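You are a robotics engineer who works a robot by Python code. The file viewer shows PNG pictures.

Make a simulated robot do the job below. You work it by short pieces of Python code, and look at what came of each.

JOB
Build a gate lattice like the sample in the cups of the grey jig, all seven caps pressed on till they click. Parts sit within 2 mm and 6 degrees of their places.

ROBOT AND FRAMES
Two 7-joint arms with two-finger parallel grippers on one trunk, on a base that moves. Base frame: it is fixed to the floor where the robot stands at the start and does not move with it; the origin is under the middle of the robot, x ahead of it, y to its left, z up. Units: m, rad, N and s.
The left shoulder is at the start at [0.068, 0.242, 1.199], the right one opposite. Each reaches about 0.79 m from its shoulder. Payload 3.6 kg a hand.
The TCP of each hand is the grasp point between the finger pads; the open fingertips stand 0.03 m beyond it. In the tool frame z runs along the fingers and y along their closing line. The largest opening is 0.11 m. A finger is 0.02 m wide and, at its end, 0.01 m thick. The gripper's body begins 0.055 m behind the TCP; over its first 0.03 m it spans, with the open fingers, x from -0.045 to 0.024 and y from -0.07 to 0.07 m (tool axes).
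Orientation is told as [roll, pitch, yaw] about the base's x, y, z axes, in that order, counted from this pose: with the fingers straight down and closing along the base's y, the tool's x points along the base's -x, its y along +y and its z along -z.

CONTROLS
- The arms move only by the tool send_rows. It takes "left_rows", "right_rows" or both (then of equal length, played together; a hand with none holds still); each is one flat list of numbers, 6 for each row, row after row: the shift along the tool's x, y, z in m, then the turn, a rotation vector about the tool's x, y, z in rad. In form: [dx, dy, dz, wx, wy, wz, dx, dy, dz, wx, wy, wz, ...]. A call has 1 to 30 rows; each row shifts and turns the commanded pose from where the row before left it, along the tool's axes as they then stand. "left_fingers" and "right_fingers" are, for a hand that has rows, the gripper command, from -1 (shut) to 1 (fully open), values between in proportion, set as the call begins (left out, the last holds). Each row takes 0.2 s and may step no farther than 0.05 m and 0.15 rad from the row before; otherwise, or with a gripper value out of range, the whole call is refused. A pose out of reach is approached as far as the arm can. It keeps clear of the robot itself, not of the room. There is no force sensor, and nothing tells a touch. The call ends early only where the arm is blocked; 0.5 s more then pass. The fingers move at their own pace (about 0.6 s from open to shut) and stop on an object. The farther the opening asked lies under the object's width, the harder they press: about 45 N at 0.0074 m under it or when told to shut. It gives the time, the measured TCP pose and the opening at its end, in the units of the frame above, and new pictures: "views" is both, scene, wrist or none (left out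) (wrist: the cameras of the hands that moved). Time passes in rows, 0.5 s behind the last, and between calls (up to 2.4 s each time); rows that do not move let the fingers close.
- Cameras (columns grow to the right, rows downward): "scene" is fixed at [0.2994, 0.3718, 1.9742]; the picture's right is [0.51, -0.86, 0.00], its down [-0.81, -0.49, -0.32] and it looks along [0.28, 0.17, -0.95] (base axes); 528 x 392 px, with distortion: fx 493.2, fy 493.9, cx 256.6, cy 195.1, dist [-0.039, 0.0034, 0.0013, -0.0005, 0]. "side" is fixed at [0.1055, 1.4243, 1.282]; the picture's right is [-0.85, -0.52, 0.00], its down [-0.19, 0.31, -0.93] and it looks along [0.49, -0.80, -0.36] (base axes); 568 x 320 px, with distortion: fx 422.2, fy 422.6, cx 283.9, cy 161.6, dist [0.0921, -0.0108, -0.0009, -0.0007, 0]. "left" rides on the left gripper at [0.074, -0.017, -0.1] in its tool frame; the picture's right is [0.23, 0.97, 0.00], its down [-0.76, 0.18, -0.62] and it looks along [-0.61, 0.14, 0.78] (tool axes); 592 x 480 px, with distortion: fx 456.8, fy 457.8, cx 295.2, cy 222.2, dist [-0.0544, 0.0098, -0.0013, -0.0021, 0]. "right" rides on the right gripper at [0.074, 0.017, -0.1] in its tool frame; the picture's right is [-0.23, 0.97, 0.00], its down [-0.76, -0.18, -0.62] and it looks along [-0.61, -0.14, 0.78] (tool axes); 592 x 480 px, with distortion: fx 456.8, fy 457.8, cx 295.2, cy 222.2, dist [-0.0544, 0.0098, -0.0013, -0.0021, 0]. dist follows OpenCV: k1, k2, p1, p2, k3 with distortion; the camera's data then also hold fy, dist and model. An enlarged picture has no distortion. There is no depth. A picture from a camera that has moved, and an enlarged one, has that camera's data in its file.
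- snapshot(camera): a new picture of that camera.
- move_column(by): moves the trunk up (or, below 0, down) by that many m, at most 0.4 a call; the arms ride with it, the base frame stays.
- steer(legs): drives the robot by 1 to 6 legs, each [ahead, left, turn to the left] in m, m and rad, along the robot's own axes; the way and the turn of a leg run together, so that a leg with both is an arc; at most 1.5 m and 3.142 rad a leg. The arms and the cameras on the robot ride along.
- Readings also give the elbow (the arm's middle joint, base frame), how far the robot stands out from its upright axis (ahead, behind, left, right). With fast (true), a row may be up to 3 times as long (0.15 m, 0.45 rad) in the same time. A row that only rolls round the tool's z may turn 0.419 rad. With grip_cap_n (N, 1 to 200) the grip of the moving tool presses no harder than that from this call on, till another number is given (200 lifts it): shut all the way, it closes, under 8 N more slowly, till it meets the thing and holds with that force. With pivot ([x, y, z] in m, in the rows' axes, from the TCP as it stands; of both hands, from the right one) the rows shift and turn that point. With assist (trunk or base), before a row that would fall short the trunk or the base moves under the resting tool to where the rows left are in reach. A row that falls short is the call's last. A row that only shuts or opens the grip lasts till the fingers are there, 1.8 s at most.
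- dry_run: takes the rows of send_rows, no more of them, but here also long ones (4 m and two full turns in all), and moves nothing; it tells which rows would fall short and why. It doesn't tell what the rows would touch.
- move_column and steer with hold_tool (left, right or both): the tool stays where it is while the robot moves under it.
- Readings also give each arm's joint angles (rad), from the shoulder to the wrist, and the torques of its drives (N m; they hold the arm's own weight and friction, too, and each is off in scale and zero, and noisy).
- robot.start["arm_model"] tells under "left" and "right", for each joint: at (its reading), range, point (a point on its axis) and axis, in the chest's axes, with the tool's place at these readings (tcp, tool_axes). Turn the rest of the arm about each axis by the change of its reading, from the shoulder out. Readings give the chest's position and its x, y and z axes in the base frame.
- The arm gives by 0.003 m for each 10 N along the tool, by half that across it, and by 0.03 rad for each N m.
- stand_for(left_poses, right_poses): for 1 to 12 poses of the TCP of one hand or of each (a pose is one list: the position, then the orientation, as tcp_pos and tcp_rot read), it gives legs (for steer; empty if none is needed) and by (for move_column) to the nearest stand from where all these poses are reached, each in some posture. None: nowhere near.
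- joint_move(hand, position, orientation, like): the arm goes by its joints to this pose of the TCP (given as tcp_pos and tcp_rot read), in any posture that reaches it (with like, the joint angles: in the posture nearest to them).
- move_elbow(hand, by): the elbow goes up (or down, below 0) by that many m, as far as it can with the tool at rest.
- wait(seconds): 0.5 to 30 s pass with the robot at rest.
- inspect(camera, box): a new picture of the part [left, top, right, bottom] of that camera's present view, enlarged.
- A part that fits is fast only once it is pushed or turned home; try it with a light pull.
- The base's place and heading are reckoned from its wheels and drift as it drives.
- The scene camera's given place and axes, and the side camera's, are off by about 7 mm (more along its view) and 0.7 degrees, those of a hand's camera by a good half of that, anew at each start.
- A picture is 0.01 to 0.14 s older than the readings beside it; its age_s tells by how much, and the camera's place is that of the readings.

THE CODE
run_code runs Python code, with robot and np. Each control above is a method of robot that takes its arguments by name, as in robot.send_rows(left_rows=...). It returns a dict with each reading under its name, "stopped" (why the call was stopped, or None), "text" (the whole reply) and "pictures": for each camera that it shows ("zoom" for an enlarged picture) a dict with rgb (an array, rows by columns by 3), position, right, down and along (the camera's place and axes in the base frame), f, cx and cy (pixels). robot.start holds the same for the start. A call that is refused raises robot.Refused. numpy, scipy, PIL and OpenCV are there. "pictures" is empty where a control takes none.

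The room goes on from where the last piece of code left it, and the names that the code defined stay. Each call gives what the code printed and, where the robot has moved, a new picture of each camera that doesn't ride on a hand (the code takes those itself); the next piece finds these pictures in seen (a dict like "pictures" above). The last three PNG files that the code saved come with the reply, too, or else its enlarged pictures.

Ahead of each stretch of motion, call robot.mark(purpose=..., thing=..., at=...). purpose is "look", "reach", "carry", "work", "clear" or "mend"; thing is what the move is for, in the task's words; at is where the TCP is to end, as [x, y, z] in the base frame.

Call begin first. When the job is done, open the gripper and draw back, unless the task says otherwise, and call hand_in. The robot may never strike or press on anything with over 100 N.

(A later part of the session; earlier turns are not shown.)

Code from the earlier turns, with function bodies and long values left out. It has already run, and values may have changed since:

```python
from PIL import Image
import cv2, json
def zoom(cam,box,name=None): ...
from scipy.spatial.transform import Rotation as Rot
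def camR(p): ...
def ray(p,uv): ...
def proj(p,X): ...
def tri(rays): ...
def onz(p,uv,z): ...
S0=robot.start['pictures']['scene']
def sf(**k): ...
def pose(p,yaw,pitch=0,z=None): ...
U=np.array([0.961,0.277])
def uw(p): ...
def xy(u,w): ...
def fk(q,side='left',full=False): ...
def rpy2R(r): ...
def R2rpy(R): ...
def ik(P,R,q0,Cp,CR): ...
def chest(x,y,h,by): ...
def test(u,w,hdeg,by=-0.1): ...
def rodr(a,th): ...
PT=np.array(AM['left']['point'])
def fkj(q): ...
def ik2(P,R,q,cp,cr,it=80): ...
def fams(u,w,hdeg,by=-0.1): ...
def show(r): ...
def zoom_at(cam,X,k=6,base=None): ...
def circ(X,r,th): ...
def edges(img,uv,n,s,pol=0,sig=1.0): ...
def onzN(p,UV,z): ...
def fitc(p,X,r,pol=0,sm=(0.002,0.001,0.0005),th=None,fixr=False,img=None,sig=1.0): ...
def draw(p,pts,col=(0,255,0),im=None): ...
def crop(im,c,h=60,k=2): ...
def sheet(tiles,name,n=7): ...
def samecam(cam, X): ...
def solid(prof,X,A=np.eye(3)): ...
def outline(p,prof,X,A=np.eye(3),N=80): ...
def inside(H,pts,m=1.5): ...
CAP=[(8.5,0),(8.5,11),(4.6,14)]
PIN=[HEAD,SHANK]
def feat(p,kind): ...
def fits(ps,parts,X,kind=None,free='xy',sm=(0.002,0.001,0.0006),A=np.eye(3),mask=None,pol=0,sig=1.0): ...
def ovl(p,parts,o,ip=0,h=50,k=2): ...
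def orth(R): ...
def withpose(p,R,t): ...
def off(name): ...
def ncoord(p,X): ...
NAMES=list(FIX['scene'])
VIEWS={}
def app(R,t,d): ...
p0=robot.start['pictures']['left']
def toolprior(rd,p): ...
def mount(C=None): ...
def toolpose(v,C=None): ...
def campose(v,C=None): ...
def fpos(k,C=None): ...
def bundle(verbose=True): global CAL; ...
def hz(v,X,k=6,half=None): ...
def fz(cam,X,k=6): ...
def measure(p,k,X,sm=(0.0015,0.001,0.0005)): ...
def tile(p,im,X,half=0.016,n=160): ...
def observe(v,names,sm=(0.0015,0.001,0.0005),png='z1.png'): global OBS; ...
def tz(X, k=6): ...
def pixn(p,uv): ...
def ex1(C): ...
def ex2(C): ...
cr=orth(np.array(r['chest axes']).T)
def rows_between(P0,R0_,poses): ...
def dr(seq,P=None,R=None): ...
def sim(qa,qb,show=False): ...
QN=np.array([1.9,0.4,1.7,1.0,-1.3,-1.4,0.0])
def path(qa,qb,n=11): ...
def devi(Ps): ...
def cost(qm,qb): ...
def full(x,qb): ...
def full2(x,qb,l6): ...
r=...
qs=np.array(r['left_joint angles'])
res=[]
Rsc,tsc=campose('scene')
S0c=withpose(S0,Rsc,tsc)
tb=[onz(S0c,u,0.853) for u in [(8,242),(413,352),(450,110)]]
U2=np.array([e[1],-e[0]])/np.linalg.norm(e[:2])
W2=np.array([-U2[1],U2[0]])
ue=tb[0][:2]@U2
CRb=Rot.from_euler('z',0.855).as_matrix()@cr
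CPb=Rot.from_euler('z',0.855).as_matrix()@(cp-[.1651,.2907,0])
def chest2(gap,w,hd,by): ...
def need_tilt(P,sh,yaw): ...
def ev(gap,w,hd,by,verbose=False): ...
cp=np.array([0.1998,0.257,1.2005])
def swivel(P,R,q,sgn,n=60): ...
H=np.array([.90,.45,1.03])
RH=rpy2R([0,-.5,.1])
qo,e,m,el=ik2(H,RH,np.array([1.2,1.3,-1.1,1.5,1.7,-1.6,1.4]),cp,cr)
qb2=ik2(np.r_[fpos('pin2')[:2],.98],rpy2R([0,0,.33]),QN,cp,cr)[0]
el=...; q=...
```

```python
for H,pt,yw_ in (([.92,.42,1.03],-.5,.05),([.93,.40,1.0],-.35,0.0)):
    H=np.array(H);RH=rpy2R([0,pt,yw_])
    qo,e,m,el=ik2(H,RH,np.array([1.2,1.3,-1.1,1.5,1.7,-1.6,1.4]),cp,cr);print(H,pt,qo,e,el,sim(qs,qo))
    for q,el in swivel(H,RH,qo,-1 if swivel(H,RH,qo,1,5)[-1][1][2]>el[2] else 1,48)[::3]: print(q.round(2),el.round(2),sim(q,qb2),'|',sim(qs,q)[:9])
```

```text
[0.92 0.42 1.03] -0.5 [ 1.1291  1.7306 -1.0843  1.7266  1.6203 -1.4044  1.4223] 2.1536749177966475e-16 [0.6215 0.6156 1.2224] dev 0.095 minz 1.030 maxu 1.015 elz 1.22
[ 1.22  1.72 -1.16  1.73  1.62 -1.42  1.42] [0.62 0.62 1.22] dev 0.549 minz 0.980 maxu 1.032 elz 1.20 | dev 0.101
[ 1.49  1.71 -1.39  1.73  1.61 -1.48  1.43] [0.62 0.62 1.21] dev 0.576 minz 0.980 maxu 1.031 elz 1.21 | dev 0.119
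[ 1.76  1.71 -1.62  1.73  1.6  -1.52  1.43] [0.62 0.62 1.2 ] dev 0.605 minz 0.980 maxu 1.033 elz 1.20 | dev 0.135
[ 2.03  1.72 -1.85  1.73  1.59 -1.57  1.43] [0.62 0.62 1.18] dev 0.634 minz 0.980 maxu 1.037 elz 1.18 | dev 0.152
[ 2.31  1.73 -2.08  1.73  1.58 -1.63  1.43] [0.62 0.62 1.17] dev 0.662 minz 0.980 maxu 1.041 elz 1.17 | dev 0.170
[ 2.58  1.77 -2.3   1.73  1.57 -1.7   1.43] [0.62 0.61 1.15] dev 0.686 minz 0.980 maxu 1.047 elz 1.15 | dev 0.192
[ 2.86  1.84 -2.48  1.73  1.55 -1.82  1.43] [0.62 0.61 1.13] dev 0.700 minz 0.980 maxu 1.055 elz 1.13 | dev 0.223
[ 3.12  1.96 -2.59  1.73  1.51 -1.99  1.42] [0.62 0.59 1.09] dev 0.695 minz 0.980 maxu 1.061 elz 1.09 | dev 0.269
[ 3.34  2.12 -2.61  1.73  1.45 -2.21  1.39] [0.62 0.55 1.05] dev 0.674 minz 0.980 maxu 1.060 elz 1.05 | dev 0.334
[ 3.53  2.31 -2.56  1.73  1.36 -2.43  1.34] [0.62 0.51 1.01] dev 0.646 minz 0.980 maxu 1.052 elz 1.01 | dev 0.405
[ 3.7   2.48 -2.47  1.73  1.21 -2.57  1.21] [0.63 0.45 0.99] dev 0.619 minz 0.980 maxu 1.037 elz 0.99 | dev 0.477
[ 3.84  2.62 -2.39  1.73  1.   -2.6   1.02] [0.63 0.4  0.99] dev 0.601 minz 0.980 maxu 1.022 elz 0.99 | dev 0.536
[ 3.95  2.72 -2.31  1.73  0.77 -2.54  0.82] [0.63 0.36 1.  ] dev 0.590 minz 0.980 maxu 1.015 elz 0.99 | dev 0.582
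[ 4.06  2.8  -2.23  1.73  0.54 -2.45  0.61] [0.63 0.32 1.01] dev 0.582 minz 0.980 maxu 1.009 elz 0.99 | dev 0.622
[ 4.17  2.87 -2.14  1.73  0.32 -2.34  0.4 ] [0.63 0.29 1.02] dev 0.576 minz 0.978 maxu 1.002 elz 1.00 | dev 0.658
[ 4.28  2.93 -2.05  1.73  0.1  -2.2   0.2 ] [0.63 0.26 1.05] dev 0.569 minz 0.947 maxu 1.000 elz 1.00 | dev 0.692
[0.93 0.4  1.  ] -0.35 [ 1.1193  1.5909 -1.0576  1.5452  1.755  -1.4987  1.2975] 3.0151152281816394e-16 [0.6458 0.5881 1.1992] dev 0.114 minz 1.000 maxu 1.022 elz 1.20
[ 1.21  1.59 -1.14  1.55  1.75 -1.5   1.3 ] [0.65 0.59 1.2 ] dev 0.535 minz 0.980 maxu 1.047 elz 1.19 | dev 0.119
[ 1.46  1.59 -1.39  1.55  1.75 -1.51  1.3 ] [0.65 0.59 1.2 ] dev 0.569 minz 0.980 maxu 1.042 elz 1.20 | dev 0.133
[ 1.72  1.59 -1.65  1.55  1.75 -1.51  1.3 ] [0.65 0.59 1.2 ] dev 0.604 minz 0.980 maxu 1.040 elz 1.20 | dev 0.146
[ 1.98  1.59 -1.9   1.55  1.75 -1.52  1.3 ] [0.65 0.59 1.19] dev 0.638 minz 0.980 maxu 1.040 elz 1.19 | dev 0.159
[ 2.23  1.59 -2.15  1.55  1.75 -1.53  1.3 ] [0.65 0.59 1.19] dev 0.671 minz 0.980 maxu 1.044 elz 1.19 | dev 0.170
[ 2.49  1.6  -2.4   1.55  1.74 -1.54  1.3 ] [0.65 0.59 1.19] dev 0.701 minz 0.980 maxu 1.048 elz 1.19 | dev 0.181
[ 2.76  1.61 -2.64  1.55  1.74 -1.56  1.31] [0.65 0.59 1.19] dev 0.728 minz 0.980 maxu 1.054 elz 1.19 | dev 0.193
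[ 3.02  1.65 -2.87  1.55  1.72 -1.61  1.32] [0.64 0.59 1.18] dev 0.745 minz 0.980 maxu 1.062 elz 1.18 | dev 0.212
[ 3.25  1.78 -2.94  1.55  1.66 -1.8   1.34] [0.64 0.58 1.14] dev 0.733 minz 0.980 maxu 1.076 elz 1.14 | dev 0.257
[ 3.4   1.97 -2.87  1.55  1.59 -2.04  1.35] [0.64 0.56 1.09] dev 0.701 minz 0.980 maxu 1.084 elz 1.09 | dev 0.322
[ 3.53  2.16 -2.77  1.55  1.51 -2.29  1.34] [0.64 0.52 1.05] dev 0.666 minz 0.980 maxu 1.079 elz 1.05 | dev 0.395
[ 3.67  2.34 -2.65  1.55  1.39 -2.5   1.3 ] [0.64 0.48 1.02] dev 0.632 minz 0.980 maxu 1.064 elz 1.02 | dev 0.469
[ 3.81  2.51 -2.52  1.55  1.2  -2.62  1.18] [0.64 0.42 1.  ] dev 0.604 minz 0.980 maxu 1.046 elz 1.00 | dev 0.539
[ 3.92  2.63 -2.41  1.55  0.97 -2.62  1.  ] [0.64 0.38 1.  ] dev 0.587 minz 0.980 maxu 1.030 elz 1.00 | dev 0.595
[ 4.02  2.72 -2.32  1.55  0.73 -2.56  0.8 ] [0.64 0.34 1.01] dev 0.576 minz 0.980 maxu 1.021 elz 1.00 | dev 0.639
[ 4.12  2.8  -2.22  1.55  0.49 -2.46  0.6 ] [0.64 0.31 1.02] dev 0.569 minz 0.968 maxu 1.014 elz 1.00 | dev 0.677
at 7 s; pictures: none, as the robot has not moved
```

```python
def sim(qa,qb,show=False):
    Ps,Es,Ds=path(qa,qb,21);T=Ps+.03*Ds
    return 'dev %.3f minz %.3f maxu %.3f elz %.2f'%(devi(Ps),Ps[:,2].min(),(T[:,:2]@U2).max(),Es[:,2].min())
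qb5=ik2(np.array([.995,.327,.96]),rpy2R([0,-.3,.33]),QN,cp,cr)[0];print(qb5)
for H,pt,yw_ in (([.96,.28,1.0],-.4,0.0),([.97,.31,1.0],-.3,0.33)):
    H=np.array(H);RH=rpy2R([0,pt,yw_])
    qo,e,m,el=ik2(H,RH,np.array([1.2,1.1,-1.1,1.2,1.7,-1.6,1.4]),cp,cr);print(H,pt,qo,e,el,sim(qs,qo))
    for q,el in swivel(H,RH,qo,-1 if swivel(H,RH,qo,1,5)[-1][1][2]>el[2] else 1,42)[::3]: print(q.round(2),el.round(2),sim(q,qb5),'|',sim(qs,q))
```

```text
[ 1.6473  0.2222  1.6945  0.9714 -1.1999 -1.3538  0.3693]
[0.96 0.28 1.  ] -0.4 [ 1.3542  1.233  -1.159   1.3405  1.6159 -1.6575  1.4568] 2.581299352825563e-16 [0.6917 0.4943 1.1645] dev 0.187 minz 0.991 maxu 1.057 elz 1.16
[ 1.29  1.22 -1.06  1.34  1.6  -1.69  1.46] [0.69 0.49 1.16] dev 0.371 minz 0.960 maxu 1.190 elz 1.16 | dev 0.185 minz 0.993 maxu 1.058 elz 1.16
[ 1.11  1.17 -0.78  1.34  1.55 -1.79  1.46] [0.69 0.49 1.14] dev 0.324 minz 0.960 maxu 1.188 elz 1.14 | dev 0.179 minz 0.997 maxu 1.061 elz 1.14
[ 0.96  1.09 -0.5   1.34  1.47 -1.92  1.45] [0.69 0.48 1.11] dev 0.275 minz 0.960 maxu 1.181 elz 1.11 | dev 0.176 minz 0.999 maxu 1.065 elz 1.11
[ 0.86  0.96 -0.24  1.34  1.37 -2.07  1.42] [0.68 0.46 1.08] dev 0.221 minz 0.960 maxu 1.165 elz 1.08 | dev 0.179 minz 1.000 maxu 1.070 elz 1.08
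[ 0.83  0.8  -0.    1.34  1.23 -2.21  1.36] [0.67 0.43 1.05] dev 0.167 minz 0.960 maxu 1.141 elz 1.05 | dev 0.188 minz 1.000 maxu 1.077 elz 1.05
[ 0.85  0.64  0.21  1.34  1.04 -2.3   1.25] [0.66 0.39 1.03] dev 0.120 minz 0.960 maxu 1.115 elz 1.03 | dev 0.203 minz 1.000 maxu 1.087 elz 1.03
[ 0.91  0.49  0.38  1.34  0.81 -2.32  1.09] [0.65 0.35 1.02] dev 0.085 minz 0.960 maxu 1.093 elz 1.02 | dev 0.220 minz 1.000 maxu 1.098 elz 1.02
[ 0.97  0.37  0.53  1.34  0.58 -2.29  0.92] [0.64 0.31 1.03] dev 0.060 minz 0.960 maxu 1.076 elz 1.03 | dev 0.238 minz 0.999 maxu 1.109 elz 1.02
[ 1.05  0.27  0.68  1.34  0.34 -2.21  0.74] [0.63 0.28 1.03] dev 0.042 minz 0.960 maxu 1.063 elz 1.03 | dev 0.259 minz 0.998 maxu 1.120 elz 1.02
[ 1.13  0.18  0.82  1.34  0.11 -2.11  0.57] [0.63 0.25 1.05] dev 0.030 minz 0.960 maxu 1.056 elz 1.05 | dev 0.281 minz 0.998 maxu 1.130 elz 1.02
[ 1.22  0.11  0.96  1.34 -0.12 -1.99  0.4 ] [0.62 0.23 1.07] dev 0.021 minz 0.960 maxu 1.056 elz 1.07 | dev 0.307 minz 0.996 maxu 1.138 elz 1.02
[ 1.32  0.05  1.12  1.34 -0.34 -1.85  0.25] [0.62 0.21 1.09] dev 0.014 minz 0.960 maxu 1.056 elz 1.09 | dev 0.336 minz 0.994 maxu 1.144 elz 1.03
[ 1.44  0.    1.28  1.34 -0.56 -1.7   0.11] [0.62 0.19 1.12] dev 0.009 minz 0.960 maxu 1.056 elz 1.12 | dev 0.369 minz 0.991 maxu 1.148 elz 1.04
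[ 1.56 -0.02  1.45  1.34 -0.77 -1.54 -0.01] [0.61 0.18 1.16] dev 0.004 minz 0.960 maxu 1.056 elz 1.16 | dev 0.408 minz 0.984 maxu 1.147 elz 1.05
[0.97 0.31 1.  ] -0.3 [ 1.417   1.1856 -1.1863  1.1608  1.7259 -1.8202  1.7064] 3.381686604988386e-16 [0.6965 0.4789 1.1677] dev 0.194 minz 0.985 maxu 1.064 elz 1.16
[ 1.36  1.18 -1.09  1.16  1.7  -1.85  1.71] [0.7  0.48 1.16] dev 0.327 minz 0.960 maxu 1.183 elz 1.16 | dev 0.193 minz 0.988 maxu 1.066 elz 1.16
[ 1.19  1.13 -0.81  1.16  1.63 -1.96  1.72] [0.69 0.47 1.14] dev 0.277 minz 0.960 maxu 1.180 elz 1.14 | dev 0.190 minz 0.994 maxu 1.071 elz 1.14
[ 1.06  1.05 -0.52  1.16  1.53 -2.09  1.72] [0.69 0.46 1.12] dev 0.229 minz 0.960 maxu 1.170 elz 1.12 | dev 0.190 minz 0.998 maxu 1.076 elz 1.12
[ 0.97  0.93 -0.25  1.16  1.41 -2.23  1.7 ] [0.69 0.44 1.09] dev 0.182 minz 0.960 maxu 1.153 elz 1.09 | dev 0.197 minz 0.999 maxu 1.083 elz 1.09
[ 0.94  0.79 -0.01  1.16  1.24 -2.35  1.65] [0.68 0.41 1.07] dev 0.138 minz 0.960 maxu 1.130 elz 1.07 | dev 0.209 minz 1.000 maxu 1.092 elz 1.07
[ 0.96  0.66  0.21  1.16  1.02 -2.41  1.54] [0.67 0.38 1.05] dev 0.102 minz 0.960 maxu 1.107 elz 1.05 | dev 0.226 minz 1.000 maxu 1.102 elz 1.05
[ 1.01  0.54  0.38  1.16  0.78 -2.41  1.39] [0.67 0.35 1.05] dev 0.076 minz 0.960 maxu 1.089 elz 1.05 | dev 0.245 minz 0.999 maxu 1.112 elz 1.04
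[ 1.06  0.44  0.54  1.16  0.52 -2.35  1.23] [0.66 0.32 1.05] dev 0.057 minz 0.960 maxu 1.075 elz 1.05 | dev 0.265 minz 0.998 maxu 1.123 elz 1.04
[ 1.13  0.35  0.68  1.16  0.27 -2.27  1.07] [0.65 0.29 1.06] dev 0.042 minz 0.960 maxu 1.065 elz 1.06 | dev 0.287 minz 0.997 maxu 1.132 elz 1.04
[ 1.2   0.27  0.83  1.16  0.03 -2.16  0.91] [0.65 0.27 1.07] dev 0.031 minz 0.960 maxu 1.058 elz 1.07 | dev 0.312 minz 0.996 maxu 1.140 elz 1.04
[ 1.29  0.21  0.97  1.16 -0.21 -2.04  0.76] [0.65 0.25 1.09] dev 0.022 minz 0.960 maxu 1.056 elz 1.09 | dev 0.339 minz 0.994 maxu 1.146 elz 1.04
[ 1.38  0.16  1.13  1.16 -0.45 -1.9   0.63] [0.64 0.23 1.11] dev 0.014 minz 0.960 maxu 1.056 elz 1.11 | dev 0.370 minz 0.991 maxu 1.150 elz 1.05
[ 1.48  0.12  1.29  1.16 -0.69 -1.75  0.51] [0.64 0.22 1.14] dev 0.008 minz 0.960 maxu 1.056 elz 1.14 | dev 0.405 minz 0.985 maxu 1.150 elz 1.05
[ 1.59  0.1   1.46  1.16 -0.93 -1.6   0.41] [0.64 0.21 1.17] dev 0.003 minz 0.960 maxu 1.056 elz 1.17 | dev 0.444 minz 0.977 maxu 1.146 elz 1.06
at 7 s; pictures: none, as the robot has not moved
```

```python
for H,pt,yw_ in (([.94,.24,1.05],-.5,-.2),([.95,.22,1.08],-.6,-.2),([.93,.28,1.05],-.4,-.2),([.95,.26,1.1],-.6,-.2)):
    H=np.array(H);RH=rpy2R([0,pt,yw_])
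    qo,e,m,el=ik2(H,RH,np.array([1.2,1.1,-1.1,1.2,1.7,-1.6,1.4]),cp,cr);print(H,pt,qo.round(2),round(e,4),el.round(2),sim(qs,qo))
    sg=-1 if swivel(H,RH,qo,1,5)[-1][1][2]>el[2] else 1
    for q,el in swivel(H,RH,qo,-sg,13)[::-6]+swivel(H,RH,qo,sg,25)[6::6]: print('  ',q.round(2),el.round(2),sim(q,qb2),'|',sim(qs,q))
```

```text
[0.94 0.24 1.05] -0.5 [ 1.41  1.24 -1.12  1.5   1.59 -1.69  1.4 ] 0.0 [0.69 0.5  1.17] dev 0.181 minz 1.031 maxu 1.045 elz 1.17
   [ 2.31  1.19 -2.32  1.5   1.74 -1.3   1.36] [0.69 0.49 1.26] dev 0.688 minz 0.980 maxu 1.065 elz 1.23 | dev 0.214 minz 0.968 maxu 1.035 elz 1.19
   [ 1.9   1.26 -1.77  1.5   1.66 -1.5   1.39] [0.69 0.5  1.22] dev 0.610 minz 0.980 maxu 1.071 elz 1.22 | dev 0.202 minz 1.005 maxu 1.042 elz 1.19
   [ 1.48  1.25 -1.21  1.5   1.6  -1.66  1.4 ] [0.69 0.5  1.18] dev 0.526 minz 0.980 maxu 1.085 elz 1.18 | dev 0.184 minz 1.028 maxu 1.045 elz 1.17
   [ 1.    1.08 -0.48  1.5   1.49 -1.97  1.39] [0.69 0.47 1.11] dev 0.396 minz 0.980 maxu 1.115 elz 1.11 | dev 0.166 minz 1.042 maxu 1.048 elz 1.11
   [ 0.87  0.77 -0.    1.5   1.29 -2.3   1.3 ] [0.67 0.41 1.05] dev 0.280 minz 0.980 maxu 1.113 elz 1.05 | dev 0.175 minz 1.042 maxu 1.058 elz 1.05
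   [ 0.94  0.43  0.36  1.5   0.9  -2.44  1.02] [0.64 0.33 1.02] dev 0.184 minz 0.980 maxu 1.083 elz 1.02 | dev 0.200 minz 1.041 maxu 1.077 elz 1.02
   [ 1.08  0.19  0.63  1.5   0.44 -2.32  0.65] [0.62 0.26 1.04] dev 0.128 minz 0.980 maxu 1.056 elz 1.04 | dev 0.228 minz 1.040 maxu 1.100 elz 1.01
[0.95 0.22 1.08] -0.6 [ 1.46  1.2  -1.12  1.5   1.51 -1.7   1.42] 0.0 [0.7  0.48 1.18] dev 0.180 minz 1.047 maxu 1.050 elz 1.17
   [ 2.34  1.15 -2.32  1.5   1.67 -1.28  1.42] [0.69 0.48 1.27] dev 0.678 minz 0.980 maxu 1.064 elz 1.23 | dev 0.218 minz 0.977 maxu 1.038 elz 1.19
   [ 1.95  1.22 -1.77  1.5   1.59 -1.49  1.43] [0.69 0.49 1.22] dev 0.601 minz 0.980 maxu 1.070 elz 1.22 | dev 0.202 minz 1.017 maxu 1.045 elz 1.19
   [ 1.53  1.21 -1.21  1.5   1.52 -1.67  1.43] [0.7  0.48 1.18] dev 0.517 minz 0.980 maxu 1.083 elz 1.18 | dev 0.183 minz 1.044 maxu 1.050 elz 1.17
   [ 1.07  1.03 -0.48  1.5   1.38 -1.98  1.38] [0.69 0.45 1.12] dev 0.386 minz 0.980 maxu 1.113 elz 1.12 | dev 0.166 minz 1.061 maxu 1.055 elz 1.12
   [ 0.95  0.71  0.    1.5   1.14 -2.26  1.24] [0.67 0.39 1.06] dev 0.272 minz 0.980 maxu 1.111 elz 1.06 | dev 0.176 minz 1.062 maxu 1.066 elz 1.05
   [ 1.01  0.38  0.35  1.5   0.74 -2.32  0.92] [0.65 0.3  1.04] dev 0.183 minz 0.980 maxu 1.085 elz 1.04 | dev 0.199 minz 1.061 maxu 1.086 elz 1.02
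   [ 1.15  0.14  0.63  1.5   0.29 -2.18  0.54] [0.62 0.24 1.06] dev 0.128 minz 0.980 maxu 1.060 elz 1.06 | dev 0.228 minz 1.062 maxu 1.108 elz 1.02
[0.93 0.28 1.05] -0.4 [ 1.38  1.33 -1.08  1.52  1.74 -1.76  1.35] 0.0 [0.68 0.52 1.18] dev 0.168 minz 1.040 maxu 1.039 elz 1.18
   [ 2.33  1.3  -2.26  1.52  1.84 -1.45  1.29] [0.68 0.52 1.24] dev 0.674 minz 0.980 maxu 1.063 elz 1.23 | dev 0.200 minz 0.989 maxu 1.035 elz 1.19
   [ 1.9   1.35 -1.72  1.52  1.79 -1.6   1.32] [0.68 0.52 1.21] dev 0.598 minz 0.980 maxu 1.071 elz 1.21 | dev 0.190 minz 1.019 maxu 1.038 elz 1.19
   [ 1.45  1.34 -1.17  1.52  1.75 -1.74  1.35] [0.68 0.52 1.18] dev 0.517 minz 0.980 maxu 1.085 elz 1.18 | dev 0.172 minz 1.038 maxu 1.039 elz 1.18
   [ 0.94  1.18 -0.44  1.52  1.66 -2.03  1.39] [0.68 0.5  1.13] dev 0.394 minz 0.980 maxu 1.116 elz 1.13 | dev 0.152 minz 1.048 maxu 1.039 elz 1.13
   [ 0.82  0.88  0.03  1.52  1.53 -2.43  1.4 ] [0.67 0.45 1.06] dev 0.280 minz 0.980 maxu 1.113 elz 1.06 | dev 0.163 minz 1.048 maxu 1.046 elz 1.06
   [ 0.92  0.52  0.39  1.52  1.22 -2.72  1.24] [0.65 0.35 1.03] dev 0.175 minz 0.980 maxu 1.076 elz 1.03 | dev 0.195 minz 1.046 maxu 1.063 elz 1.03
   [ 1.05  0.3   0.62  1.52  0.74 -2.62  0.85] [0.64 0.29 1.04] dev 0.123 minz 0.980 maxu 1.049 elz 1.04 | dev 0.226 minz 1.045 maxu 1.085 elz 1.02
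[0.95 0.26 1.1 ] -0.6 [ 1.44  1.3  -1.05  1.55  1.57 -1.73  1.37] 0.0 [0.69 0.51 1.18] dev 0.171 minz 1.076 maxu 1.047 elz 1.18
   [ 2.39  1.28 -2.24  1.55  1.67 -1.4   1.36] [0.68 0.52 1.25] dev 0.659 minz 0.980 maxu 1.058 elz 1.23 | dev 0.208 minz 1.015 maxu 1.040 elz 1.20
   [ 1.96  1.33 -1.69  1.55  1.62 -1.56  1.37] [0.68 0.52 1.22] dev 0.584 minz 0.980 maxu 1.065 elz 1.22 | dev 0.194 minz 1.049 maxu 1.045 elz 1.19
   [ 1.51  1.31 -1.14  1.55  1.58 -1.7   1.37] [0.69 0.51 1.19] dev 0.505 minz 0.980 maxu 1.079 elz 1.19 | dev 0.174 minz 1.073 maxu 1.047 elz 1.18
   [ 1.02  1.13 -0.41  1.55  1.48 -1.99  1.36] [0.69 0.49 1.13] dev 0.381 minz 0.980 maxu 1.110 elz 1.13 | dev 0.154 minz 1.088 maxu 1.049 elz 1.13
   [ 0.91  0.8   0.05  1.55  1.28 -2.33  1.27] [0.68 0.42 1.06] dev 0.267 minz 0.980 maxu 1.110 elz 1.06 | dev 0.166 minz 1.088 maxu 1.058 elz 1.06
   [ 1.01  0.46  0.39  1.55  0.89 -2.46  0.97] [0.66 0.33 1.04] dev 0.174 minz 0.980 maxu 1.082 elz 1.04 | dev 0.194 minz 1.087 maxu 1.078 elz 1.03
   [ 1.15  0.22  0.64  1.55  0.43 -2.32  0.58] [0.64 0.26 1.06] dev 0.121 minz 0.980 maxu 1.058 elz 1.06 | dev 0.225 minz 1.087 maxu 1.099 elz 1.03
at 7 s; pictures: none, as the robot has not moved
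```

```python
H=np.array([.94,.26,1.07]);RH=rpy2R([0,-.5,-.2])
qo,e,m,el=ik2(H,RH,np.array([1.2,1.1,-1.1,1.2,1.7,-1.6,1.4]),cp,cr)
sg=-1 if swivel(H,RH,qo,1,5)[-1][1][2]>el[2] else 1
ql=swivel(H,RH,qo,sg,9)[-1][0];print(ql,sim(qs,ql))
robot.mark(purpose='reach',thing='first pin (elbow swung to the side that reaches the jig)',at=H.tolist())
try:
    r=robot.joint_move(hand='left',position=H.tolist(),orientation=[0,-.5,-.2],like=ql.tolist());print(r['text'])
except robot.Refused as e: print('refused',e)
```

```text
[ 0.9236  1.0443 -0.271   1.5273  1.508  -2.1248  1.3816] dev 0.159 minz 1.064 maxu 1.047 elz 1.10
t: 10.2
left_tcp_pos: [0.94, 0.2595, 1.0695]
left_tcp_rot: [0.001, -0.501, -0.203]
left_opening: 0.1098
left_joint angles: [0.923, 1.052, -0.283, 1.529, 1.51, -2.108, 1.377]
left_joint torques: [9.21, 10.14, 5.02, 3.35, -0.22, 0.18, -0.01]
left_elbow: [0.6868, 0.4721, 1.1049]
right_tcp_pos: [0.2414, -0.0977, 1.1999]
right_tcp_rot: [0.0, 0.002, -0.854]
right_opening: 0.11
right_joint angles: [2.386, 0.89, -1.656, 2.149, -1.693, 2.112, -2.583]
right_joint torques: [9.21, -2.35, 6.41, -2.06, 0.0, -0.15, -0.03]
right_elbow: [-0.0255, -0.1953, 1.334]
trunk travel left (down, up): [-0.314, 0.449]
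robot x, y, heading: [0.1651, 0.2907, -0.855]
stands out: [0.591, 0.281, 0.626, 0.53]
chest position: [0.1996, 0.2582, 1.2012]
chest axes: [[0.6508, -0.7472, -0.135], [0.7541, 0.6568, -0.0002], [0.0888, -0.1017, 0.9908]]
at 10 s; pictures: scene, side
```

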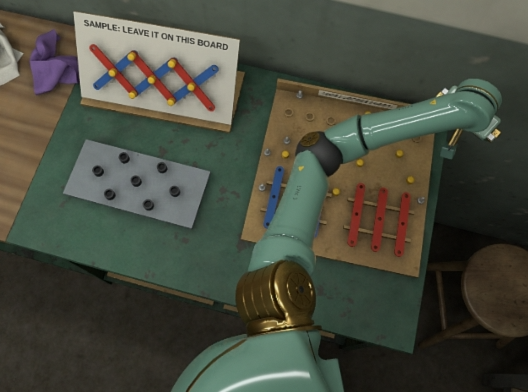

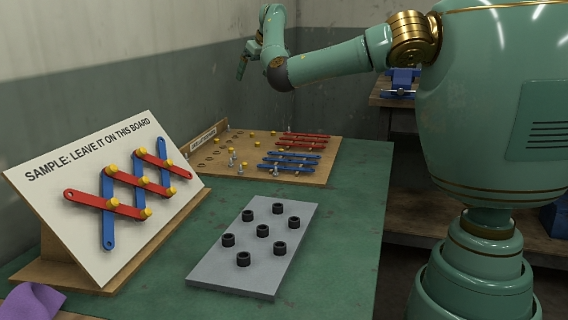

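```python
qs=np.array(r['left_joint angles'])
for nm,PB,pt,yw_ in (('pin2',np.r_[fpos('pin2')[:2],.98],0,.33),('mid',np.array([.92,.36,1.03]),-.4,.1),('mid2',np.array([.94,.3,1.04]),-.4,-.1),('pin5',np.array([.985,.325,.98]),-.3,.33)):
    RB=rpy2R([0,pt,yw_]);qb=ik2(PB,RB,QN,cp,cr)[0];print(nm,qb.round(2))
    sg=-1 if swivel(PB,RB,qb,1,3)[-1][1][2]>swivel(PB,RB,qb,-1,3)[-1][1][2] else 1
    for q,el in swivel(PB,RB,qb,sg,25)[3::4]: print('  ',q.round(2),el.round(2),sim(qs,q),'|',sim(q,qb2))
```

```text
pin2 [ 1.85  0.38  1.73  1.69 -1.2  -1.6  -0.4 ]
   [ 1.65  0.36  1.63  1.69 -0.91 -1.87 -0.28] [0.68 0.28 1.18] dev 0.312 minz 0.980 maxu 1.113 elz 1.10 | dev 0.001 minz 0.980 maxu 0.936 elz 1.18
   [ 1.46  0.36  1.53  1.69 -0.62 -2.14 -0.11] [0.68 0.29 1.13] dev 0.270 minz 0.980 maxu 1.104 elz 1.10 | dev 0.002 minz 0.980 maxu 0.937 elz 1.13
   [ 1.31  0.38  1.44  1.69 -0.32 -2.39  0.1 ] [0.67 0.3  1.09] dev 0.233 minz 0.980 maxu 1.093 elz 1.09 | dev 0.004 minz 0.980 maxu 0.940 elz 1.09
   [ 1.19  0.39  1.38  1.69 -0.01 -2.64  0.34] [0.66 0.31 1.07] dev 0.200 minz 0.980 maxu 1.081 elz 1.07 | dev 0.008 minz 0.980 maxu 0.943 elz 1.07
   [ 1.1   0.41  1.33  1.69  0.3  -2.88  0.6 ] [0.66 0.33 1.05] dev 0.175 minz 0.980 maxu 1.068 elz 1.05 | dev 0.014 minz 0.980 maxu 0.947 elz 1.05
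   [ 1.07  0.42  1.32  1.69  0.59 -3.13  0.88] [0.66 0.33 1.04] dev 0.158 minz 0.980 maxu 1.057 elz 1.04 | dev 0.024 minz 0.980 maxu 0.946 elz 1.04
mid [ 1.87 -0.02  1.72  1.63 -1.1  -1.3  -0.35]
   [ 1.68 -0.03  1.52  1.63 -0.84 -1.56 -0.21] [0.62 0.18 1.19] dev 0.259 minz 1.030 maxu 1.112 elz 1.10 | dev 0.020 minz 0.980 maxu 0.997 elz 1.19
   [ 1.5   0.    1.33  1.63 -0.57 -1.8  -0.04] [0.62 0.19 1.14] dev 0.211 minz 1.030 maxu 1.092 elz 1.09 | dev 0.031 minz 0.980 maxu 1.001 elz 1.14
   [ 1.33  0.06  1.16  1.63 -0.3  -2.03  0.17] [0.62 0.21 1.1 ] dev 0.167 minz 1.030 maxu 1.073 elz 1.08 | dev 0.045 minz 0.980 maxu 1.007 elz 1.10
   [ 1.19  0.13  1.01  1.63 -0.01 -2.24  0.4 ] [0.62 0.24 1.06] dev 0.128 minz 1.030 maxu 1.056 elz 1.06 | dev 0.060 minz 0.980 maxu 1.015 elz 1.06
   [ 1.07  0.22  0.88  1.63  0.29 -2.43  0.65] [0.63 0.27 1.03] dev 0.096 minz 1.030 maxu 1.040 elz 1.03 | dev 0.077 minz 0.980 maxu 1.025 elz 1.03
   [ 0.96  0.32  0.76  1.63  0.61 -2.59  0.92] [0.63 0.31 1.02] dev 0.067 minz 1.030 maxu 1.025 elz 1.02 | dev 0.096 minz 0.980 maxu 1.035 elz 1.02
mid2 [ 1.88 -0.04  1.72  1.49 -1.11 -1.34 -0.36]
   [ 1.7  -0.05  1.5   1.49 -0.83 -1.58 -0.24] [0.61 0.17 1.2 ] dev 0.240 minz 1.040 maxu 1.114 elz 1.10 | dev 0.030 minz 0.980 maxu 1.004 elz 1.20
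   [ 1.53 -0.02  1.3   1.49 -0.55 -1.81 -0.07] [0.61 0.18 1.15] dev 0.193 minz 1.040 maxu 1.092 elz 1.09 | dev 0.043 minz 0.980 maxu 1.011 elz 1.15
   [ 1.37  0.04  1.11  1.49 -0.27 -2.03  0.13] [0.62 0.2  1.11] dev 0.151 minz 1.040 maxu 1.072 elz 1.08 | dev 0.059 minz 0.980 maxu 1.020 elz 1.11
   [ 1.24  0.12  0.94  1.49  0.03 -2.22  0.35] [0.63 0.23 1.08] dev 0.115 minz 1.040 maxu 1.053 elz 1.07 | dev 0.077 minz 0.980 maxu 1.031 elz 1.08
   [ 1.13  0.22  0.78  1.49  0.34 -2.39  0.59] [0.63 0.26 1.05] dev 0.083 minz 1.040 maxu 1.036 elz 1.05 | dev 0.098 minz 0.980 maxu 1.043 elz 1.05
   [ 1.03  0.33  0.64  1.49  0.66 -2.53  0.85] [0.64 0.3  1.03] dev 0.055 minz 1.040 maxu 1.021 elz 1.03 | dev 0.123 minz 0.980 maxu 1.056 elz 1.03
pin5 [ 1.69  0.17  1.69  1.06 -1.21 -1.38  0.33]
   [ 1.54  0.17  1.45  1.06 -0.88 -1.58  0.43] [0.65 0.23 1.15] dev 0.216 minz 0.980 maxu 1.146 elz 1.10 | dev 0.050 minz 0.980 maxu 1.051 elz 1.15
   [ 1.4   0.21  1.22  1.06 -0.56 -1.77  0.56] [0.65 0.24 1.12] dev 0.173 minz 0.980 maxu 1.127 elz 1.09 | dev 0.070 minz 0.980 maxu 1.060 elz 1.12
   [ 1.28  0.27  1.    1.06 -0.24 -1.94  0.73] [0.65 0.26 1.09] dev 0.134 minz 0.980 maxu 1.107 elz 1.08 | dev 0.093 minz 0.980 maxu 1.071 elz 1.09
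   [ 1.16  0.35  0.79  1.06  0.09 -2.09  0.91] [0.66 0.29 1.07] dev 0.101 minz 0.980 maxu 1.089 elz 1.07 | dev 0.119 minz 0.980 maxu 1.085 elz 1.07
   [ 1.07  0.46  0.58  1.06  0.42 -2.2   1.12] [0.66 0.33 1.06] dev 0.072 minz 0.980 maxu 1.072 elz 1.06 | dev 0.151 minz 0.980 maxu 1.101 elz 1.06
   [ 0.99  0.6   0.35  1.06  0.75 -2.26  1.31] [0.67 0.36 1.05] dev 0.046 minz 0.980 maxu 1.057 elz 1.05 | dev 0.191 minz 0.980 maxu 1.118 elz 1.05
at 10 s; pictures: none, as the robot has not moved
```

```python
PB=np.array([.92,.36,1.03]);RB=rpy2R([0,-.4,.1]);qb=ik2(PB,RB,QN,cp,cr)[0]
sg=-1 if swivel(PB,RB,qb,1,3)[-1][1][2]>swivel(PB,RB,qb,-1,3)[-1][1][2] else 1
ql=swivel(PB,RB,qb,sg,16)[-1][0];print(ql)
P2=np.r_[fpos('pin2')[:2],.98]
robot.mark(purpose='reach',thing='first pin',at=P2.tolist())
try:
    r=robot.joint_move(hand='left',position=PB.tolist(),orientation=[0,-.4,.1],like=ql.tolist());print(r['left_joint angles'],r['stopped'])
    if r['stopped'] is None and np.abs(np.array(r['left_joint angles'])-ql).max()<0.4:
        pm=robot.snapshot(camera='left')['pictures']['left'];Image.fromarray(pm['rgb']).save('z1.png')
        VIEWS['v1']=toolprior(r,pm)
        def visible(v,names):
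            R,t=campose(v) if isinstance(v,str) else v;b=withpose(p0,R,t);o=[]
            for k in names:
                X=fpos(k)+off(k);d=np.dot(X-t,R[:,2])
                if d<0.03: continue
                n=ncoord(b,X);m=0.011*457/d;u,w=295+457*n[0],222+457*n[1]
                if m<u<592-m and m<w<250+u*0.155-m: o.append(k)
            return o
        observe('v1',visible('v1',NAMES),sm=(0.003,0.002,0.001,0.0005),png='z2.png')
        r=robot.joint_move(hand='left',position=P2.tolist(),orientation=[0,0,.33],like=qb2.tolist());print(r['text'])
except robot.Refused as e: print('refused',e)
```

```text
[ 1.1909  0.1311  1.0059  1.6291 -0.0072 -2.2394  0.3979]
[1.194, 0.122, 1.016, 1.635, -0.021, -2.227, 0.386] None
pin5 [-0.18  0.64  0.  ] e 0.041 b -0.02 
cap2 [-0.39  0.81  0.  ] e 0.055 b 0.01 
t: 14.8
left_tcp_pos: [0.813, 0.5376, 0.981]
left_tcp_rot: [0.002, -0.002, 0.332]
left_opening: 0.1098
left_joint angles: [1.824, 0.379, 1.731, 1.698, -1.173, -1.614, -0.391]
left_joint torques: [7.97, -2.17, -5.91, -1.36, -0.08, -0.02, 0.03]
left_elbow: [0.6861, 0.2871, 1.2306]
right_tcp_pos: [0.2414, -0.0979, 1.1997]
right_tcp_rot: [0.0, 0.002, -0.854]
right_opening: 0.11
right_joint angles: [2.379, 0.89, -1.658, 2.152, -1.695, 2.107, -2.58]
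right_joint torques: [10.01, -2.56, 6.45, -2.07, 0.06, -0.08, -0.05]
right_elbow: [-0.0268, -0.1934, 1.3357]
trunk travel left (down, up): [-0.314, 0.449]
robot x, y, heading: [0.1651, 0.2906, -0.855]
stands out: [0.416, 0.281, 0.695, 0.53]
chest position: [0.2008, 0.2587, 1.2033]
chest axes: [[0.651, -0.7473, -0.1334], [0.754, 0.6568, -0.0001], [0.0877, -0.1006, 0.9911]]
at 15 s; pictures: scene, side, z1.png, z2.png
```

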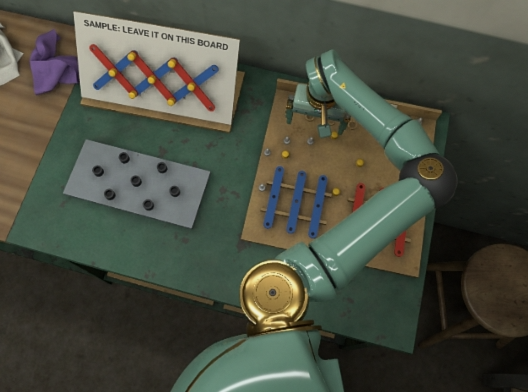

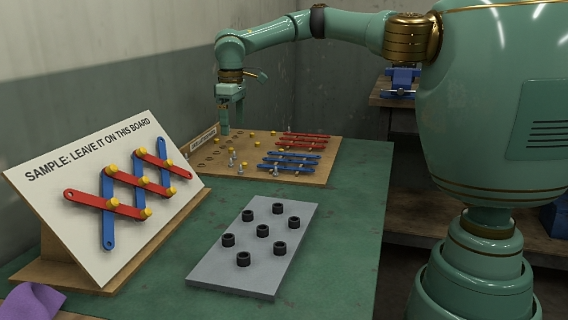

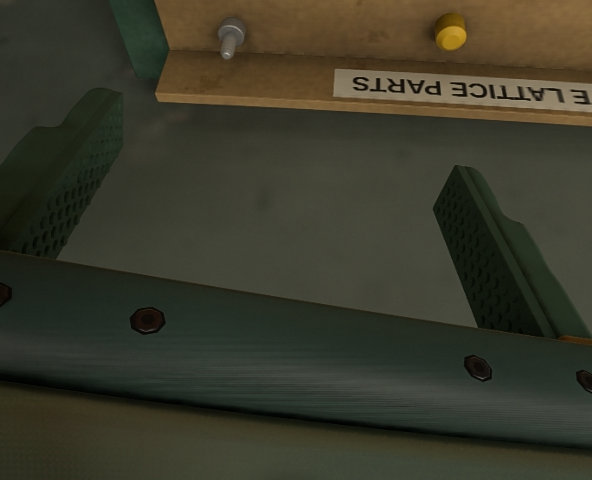

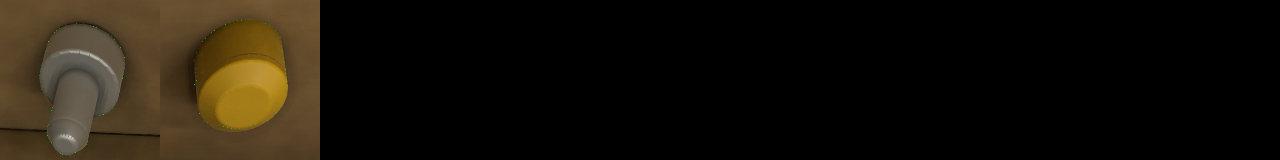

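```python
CMD=[P2.copy(),rpy2R([0,0,.33])]
def newview(name,png='z1.png'):
    pm=robot.snapshot(camera='left')['pictures']['left'];VIEWS[name]=toolprior(r,pm)
    if png: Image.fromarray(pm['rgb']).save(png)
    return pm
pm=newview('v2');observe('v2',visible('v2',NAMES),png='z2.png');bundle()
Pn,Rn=CMD
print(dr([('pin2',19,0,.905),('cup0',19,0,.96),('cup0',61,0,.91),('cup0',-29,0,.91),('cup6',-29,0,.91),('cup2',40,-.3,.91),('pin5',19,-.3,.96),('pin5',19,-.3,.9)]))
print(dr([('pin0',19,-.15,.9),('cap2',19,0,.89),('pin6',19,0,.9),('bar5_1',19,0,.9),('bar5_1',19,0,.96),('cup6',61,0,.96),('bar2_1',19,0,.9),('pin4',19,0,.9)]))
```

```text
ring0 [-0.7   1.19  0.  ] e 0.019 b 0.06 
ring1 [-0.84  1.18  0.  ] e 0.019 b 0.05 
ring2 [-0.87  1.05  0.  ] e 0.019 b 0.04 
ring3 [0.23 0.28 0.  ] e 0.184 b -0.32 BAD
pin0 [-0.79  1.37  0.  ] e 0.036 b -0.01 
pin1 [-1.07  1.36  0.  ] e 0.073 b -0.02 
pin2 [-1.05  1.    0.  ] e 0.057 b -0.01 
cap1 [-0.86  0.94  0.  ] e 0.087 b 0.08 
cap2 [0.01 0.29 0.  ] e 0.200 b 0.01 BAD
hand mm/mrad [ 1.0806  0.459  -4.3301  1.8087  1.5887 -1.8883] +- [0.38 0.32 0.35 1.56 1.9  1.58]
z [0.8806 0.8745 0.8651 0.8614] [0.49 0.46 0.54 0.51]
scene 46 rms mm 0.030 max 0.10 [ -3.4   1.3 -15.2   2.   -6.9 -17.7]
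side 25 rms mm 0.051 max 0.16 [ 26.8   6.5 -13.4  10.7 -21.9 -13.8]
v0 16 rms mm 0.023 max 0.07 [ 0.3 -0.  -0.1 -0.6  0.2  0.5]
v1 2 rms mm 0.010 max 0.01 [-0.   0.2  0.  -0.4  0.   0.3]
v2 7 rms mm 0.027 max 0.05 [-0.1 -0.4  0.2  0.8 -0.2 -0.4]
every row is in reach
every row is in reach
at 15 s; pictures: scene, side, z1.png, z2.png
```

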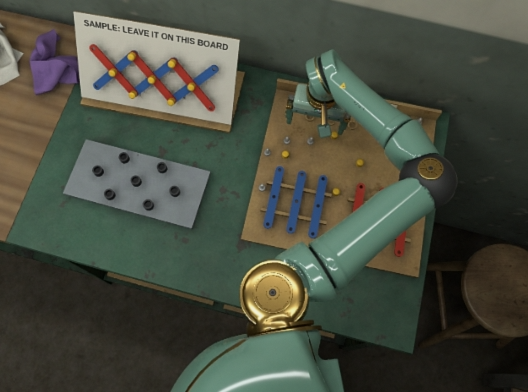

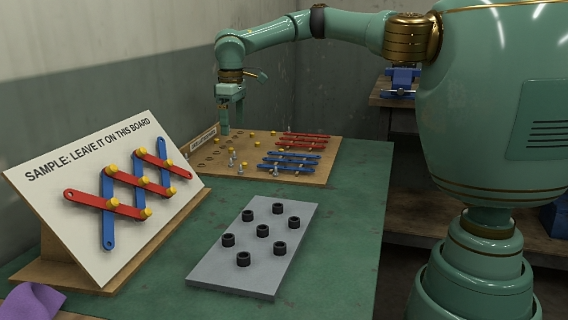

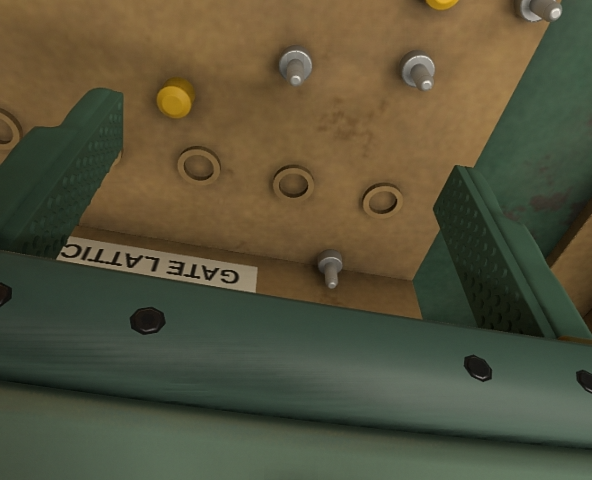

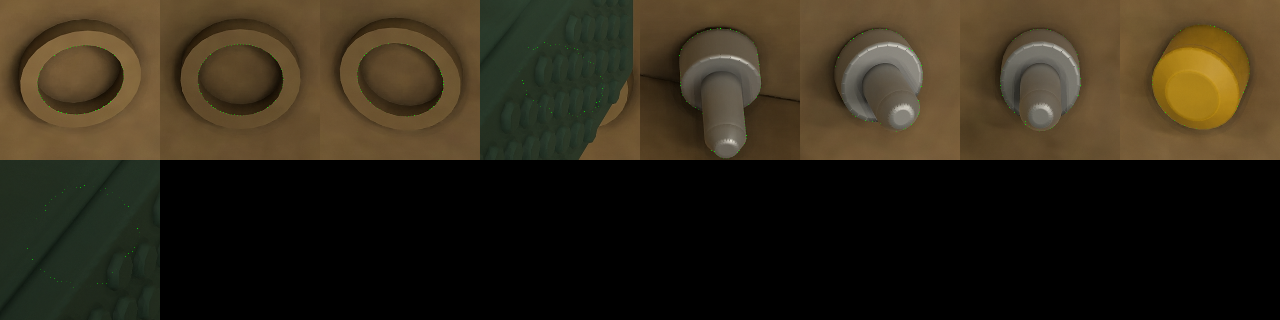

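```python
tl=[]
for k in('pin0','pin2','cap1'):
    X=fpos(k);p=hz('v2',X+[0,0,.011],6);im=p['rgb'].copy()
    for pr in (PIN if k[:3]=='pin' else [CAP]): im=draw(p,outline(p,pr,X,N=50)[0],(255,0,255),im)
    tl.append(im[:,96:496])
Image.fromarray(np.hstack(tl)).save('z1.png')
X=fpos('pin4');p=fz('side',X+[0,0,.012],6);c=proj(p,X+[0,0,.012])[0]
Image.fromarray(cv2.resize(p['rgb'][int(c[1])-45:int(c[1])+45,int(c[0])-45:int(c[0])+45],None,fx=7,fy=7,interpolation=cv2.INTER_CUBIC)).save('z2.png')
```

```text
at 15 s; pictures: z1.png, z2.png
```

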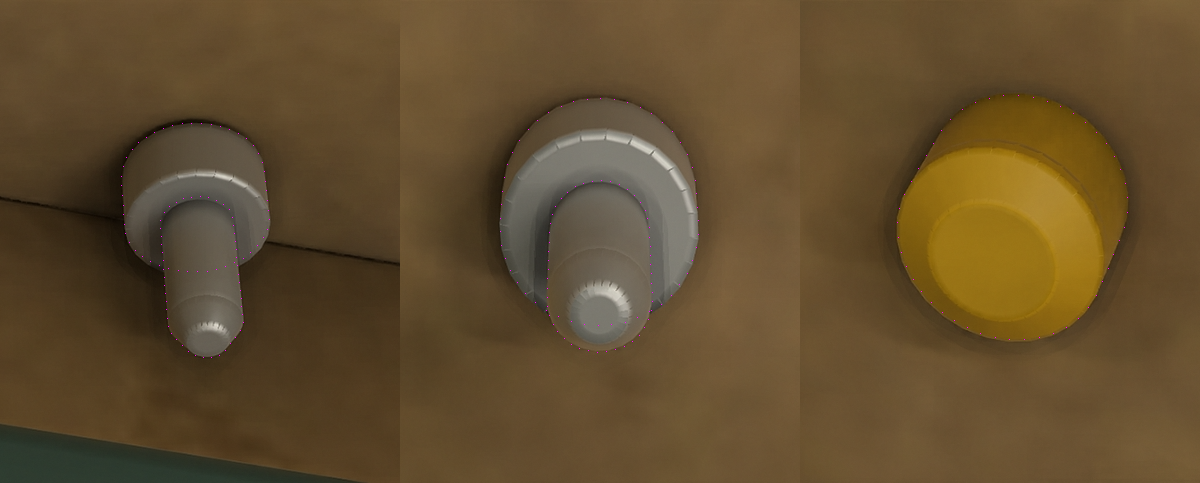

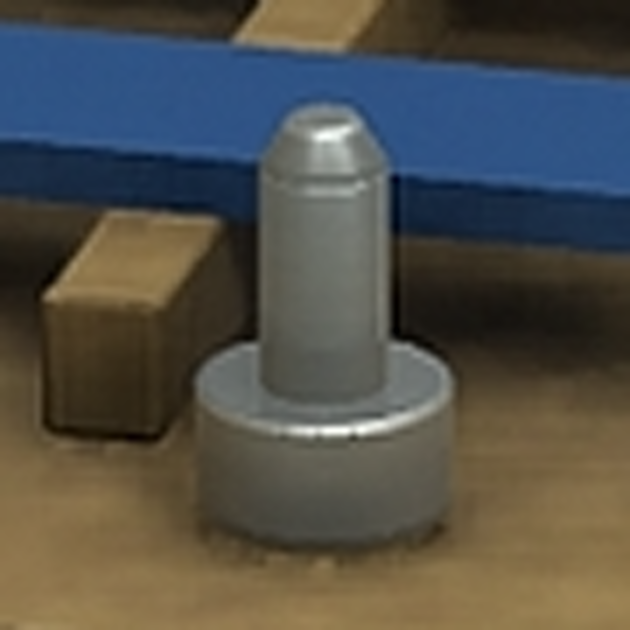

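```python
from scipy.spatial.transform import Slerp
def yawR(deg,pitch=0.): return rpy2R([0,pitch,np.radians(deg)])
def plan(vias,Rend=None,vmax=0.045,acc=0.018,vend=None,blend=0.03,rot=(0.0,1.0),P0=None,R0_=None):
    """smooth rows through via points; vend=(dist,speed) slows the last stretch"""
    P0=CMD[0] if P0 is None else P0;R0_=CMD[1] if R0_ is None else R0_;Rend=R0_ if Rend is None else Rend
    V=[np.array(P0,float)]+[np.array(v,float) for v in vias];pts=[V[0]]
    for i in range(1,len(V)-1):
        a,b=V[i-1]-V[i],V[i+1]-V[i];la,lb=np.linalg.norm(a),np.linalg.norm(b)
        A=V[i]+a/la*min(blend,la*.55);B=V[i]+b/lb*min(blend*2,lb*.45) if i<len(V)-2 or lb>0.12 else V[i]+b/lb*min(blend,lb*.5)
        pts+=[(1-t)**2*A+2*t*(1-t)*V[i]+t*t*B for t in np.linspace(0,1,12)]
    pts=np.array(pts+[V[-1]]);s=np.r_[0,np.cumsum(np.linalg.norm(np.diff(pts,axis=0),axis=1))];L=max(s[-1],1e-6)
    ang=np.linalg.norm(Rot.from_matrix(R0_.T@Rend).as_rotvec())
    S=(np.arange(400)+.5)/400*L;v=np.minimum(vmax,np.minimum(np.sqrt(2*acc*S),np.sqrt(2*acc*(L-S))))
    if vend: v=np.minimum(v,np.sqrt(vend[1]**2+2*acc*np.maximum(0,L-S-vend[0])))
    x=np.clip((S/L-rot[0])/(rot[1]-rot[0]),0,1);dw=ang*6*x*(1-x)/(rot[1]-rot[0])/L
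    v=np.minimum(v,0.135/np.maximum(dw,1e-9))
    T=np.r_[0,np.cumsum(L/400/v)];n=max(1,int(np.ceil(T[-1])));ss=np.interp(np.arange(1,n+1)/n*T[-1],T,np.arange(401)/400*L)
    sl=Slerp([0,1],Rot.from_matrix([R0_,Rend]));out=[]
    for a in ss:
        x=np.clip((a/L-rot[0])/(rot[1]-rot[0]),0,1)
        out.append((np.array([np.interp(a,s,pts[:,k]) for k in range(3)]),sl(x*x*(3-2*x)).as_matrix()))
    return out
def fcmd(w): return float(np.clip(w/0.055-1,-1,1))
def send(poses,width=None,cap=None):
    global r
    assert len(poses)<=30,len(poses)
    k=dict(left_rows=rows_between(CMD[0],CMD[1],poses))
    if width is not None: k['left_fingers']=fcmd(width)
    if cap is not None: k['grip_cap_n']=cap
    r=robot.send_rows(**k);CMD[0],CMD[1]=poses[-1][0].copy(),poses[-1][1].copy()
    dp=(np.array(r['left_tcp_pos'])-CMD[0])*1e3;dR=Rot.from_matrix(rpy2R(r['left_tcp_rot'])@CMD[1].T).as_rotvec()*1e3
    print('t %.1f rows %d read-cmd mm'%(r['t'],len(poses)),dp.round(1),'mrad',dR.round(0),'open %.4f'%r['left_opening'],'q',np.round(r['left_joint angles'],2),'elz %.2f'%r['left_elbow'][2],'STOPPED '+str(r['stopped']) if r['stopped'] else '')
    if r['stopped']: raise RuntimeError(r['text'])
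    return r
def hold(n=1): return [(CMD[0].copy(),CMD[1].copy())]*n
def track(v):
    R,t=toolpose(v);return t-CMD[0],Rot.from_matrix(R@CMD[1].T).as_rotvec()
print(track('v2'))
def pin_grasp_pose(X,R,xo=0.003,h=0.0115):
    return X+[0,0,h]-R@np.array([xo,0,0.03])
Pg=pin_grasp_pose(fpos('pin2'),CMD[1])-track('v2')[0]
robot.mark(purpose='reach',thing='first pin',at=Pg.tolist())
send(plan([Pg],vend=(0.015,0.01)),width=0.022)
pm=newview('v3')
observe('v3',['pin2','ring1'],png='z2.png')
p=fz('side',fpos('pin2')+[0,0,.02],6);Image.fromarray(p['rgb']).save('z3.png')
```

```text
(array([ 0.0003, -0.0006,  0.0012]), array([ 0.0025, -0.0026,  0.0022]))
t 16.4 rows 5 read-cmd mm [0.8 0.9 0.2] mrad [ 1.  1. -0.] open 0.0217 q [ 1.69  0.43  1.91  1.62 -1.11 -1.48 -0.45] elz 1.19 
pin2 [ 0.2 -0.   0. ] e 0.063 b -0.02 
ring1 [-0.12 -0.22  0.  ] e 0.020 b 0.00
at 16 s; pictures: scene, side, z1.png, z2.png, z3.png
```

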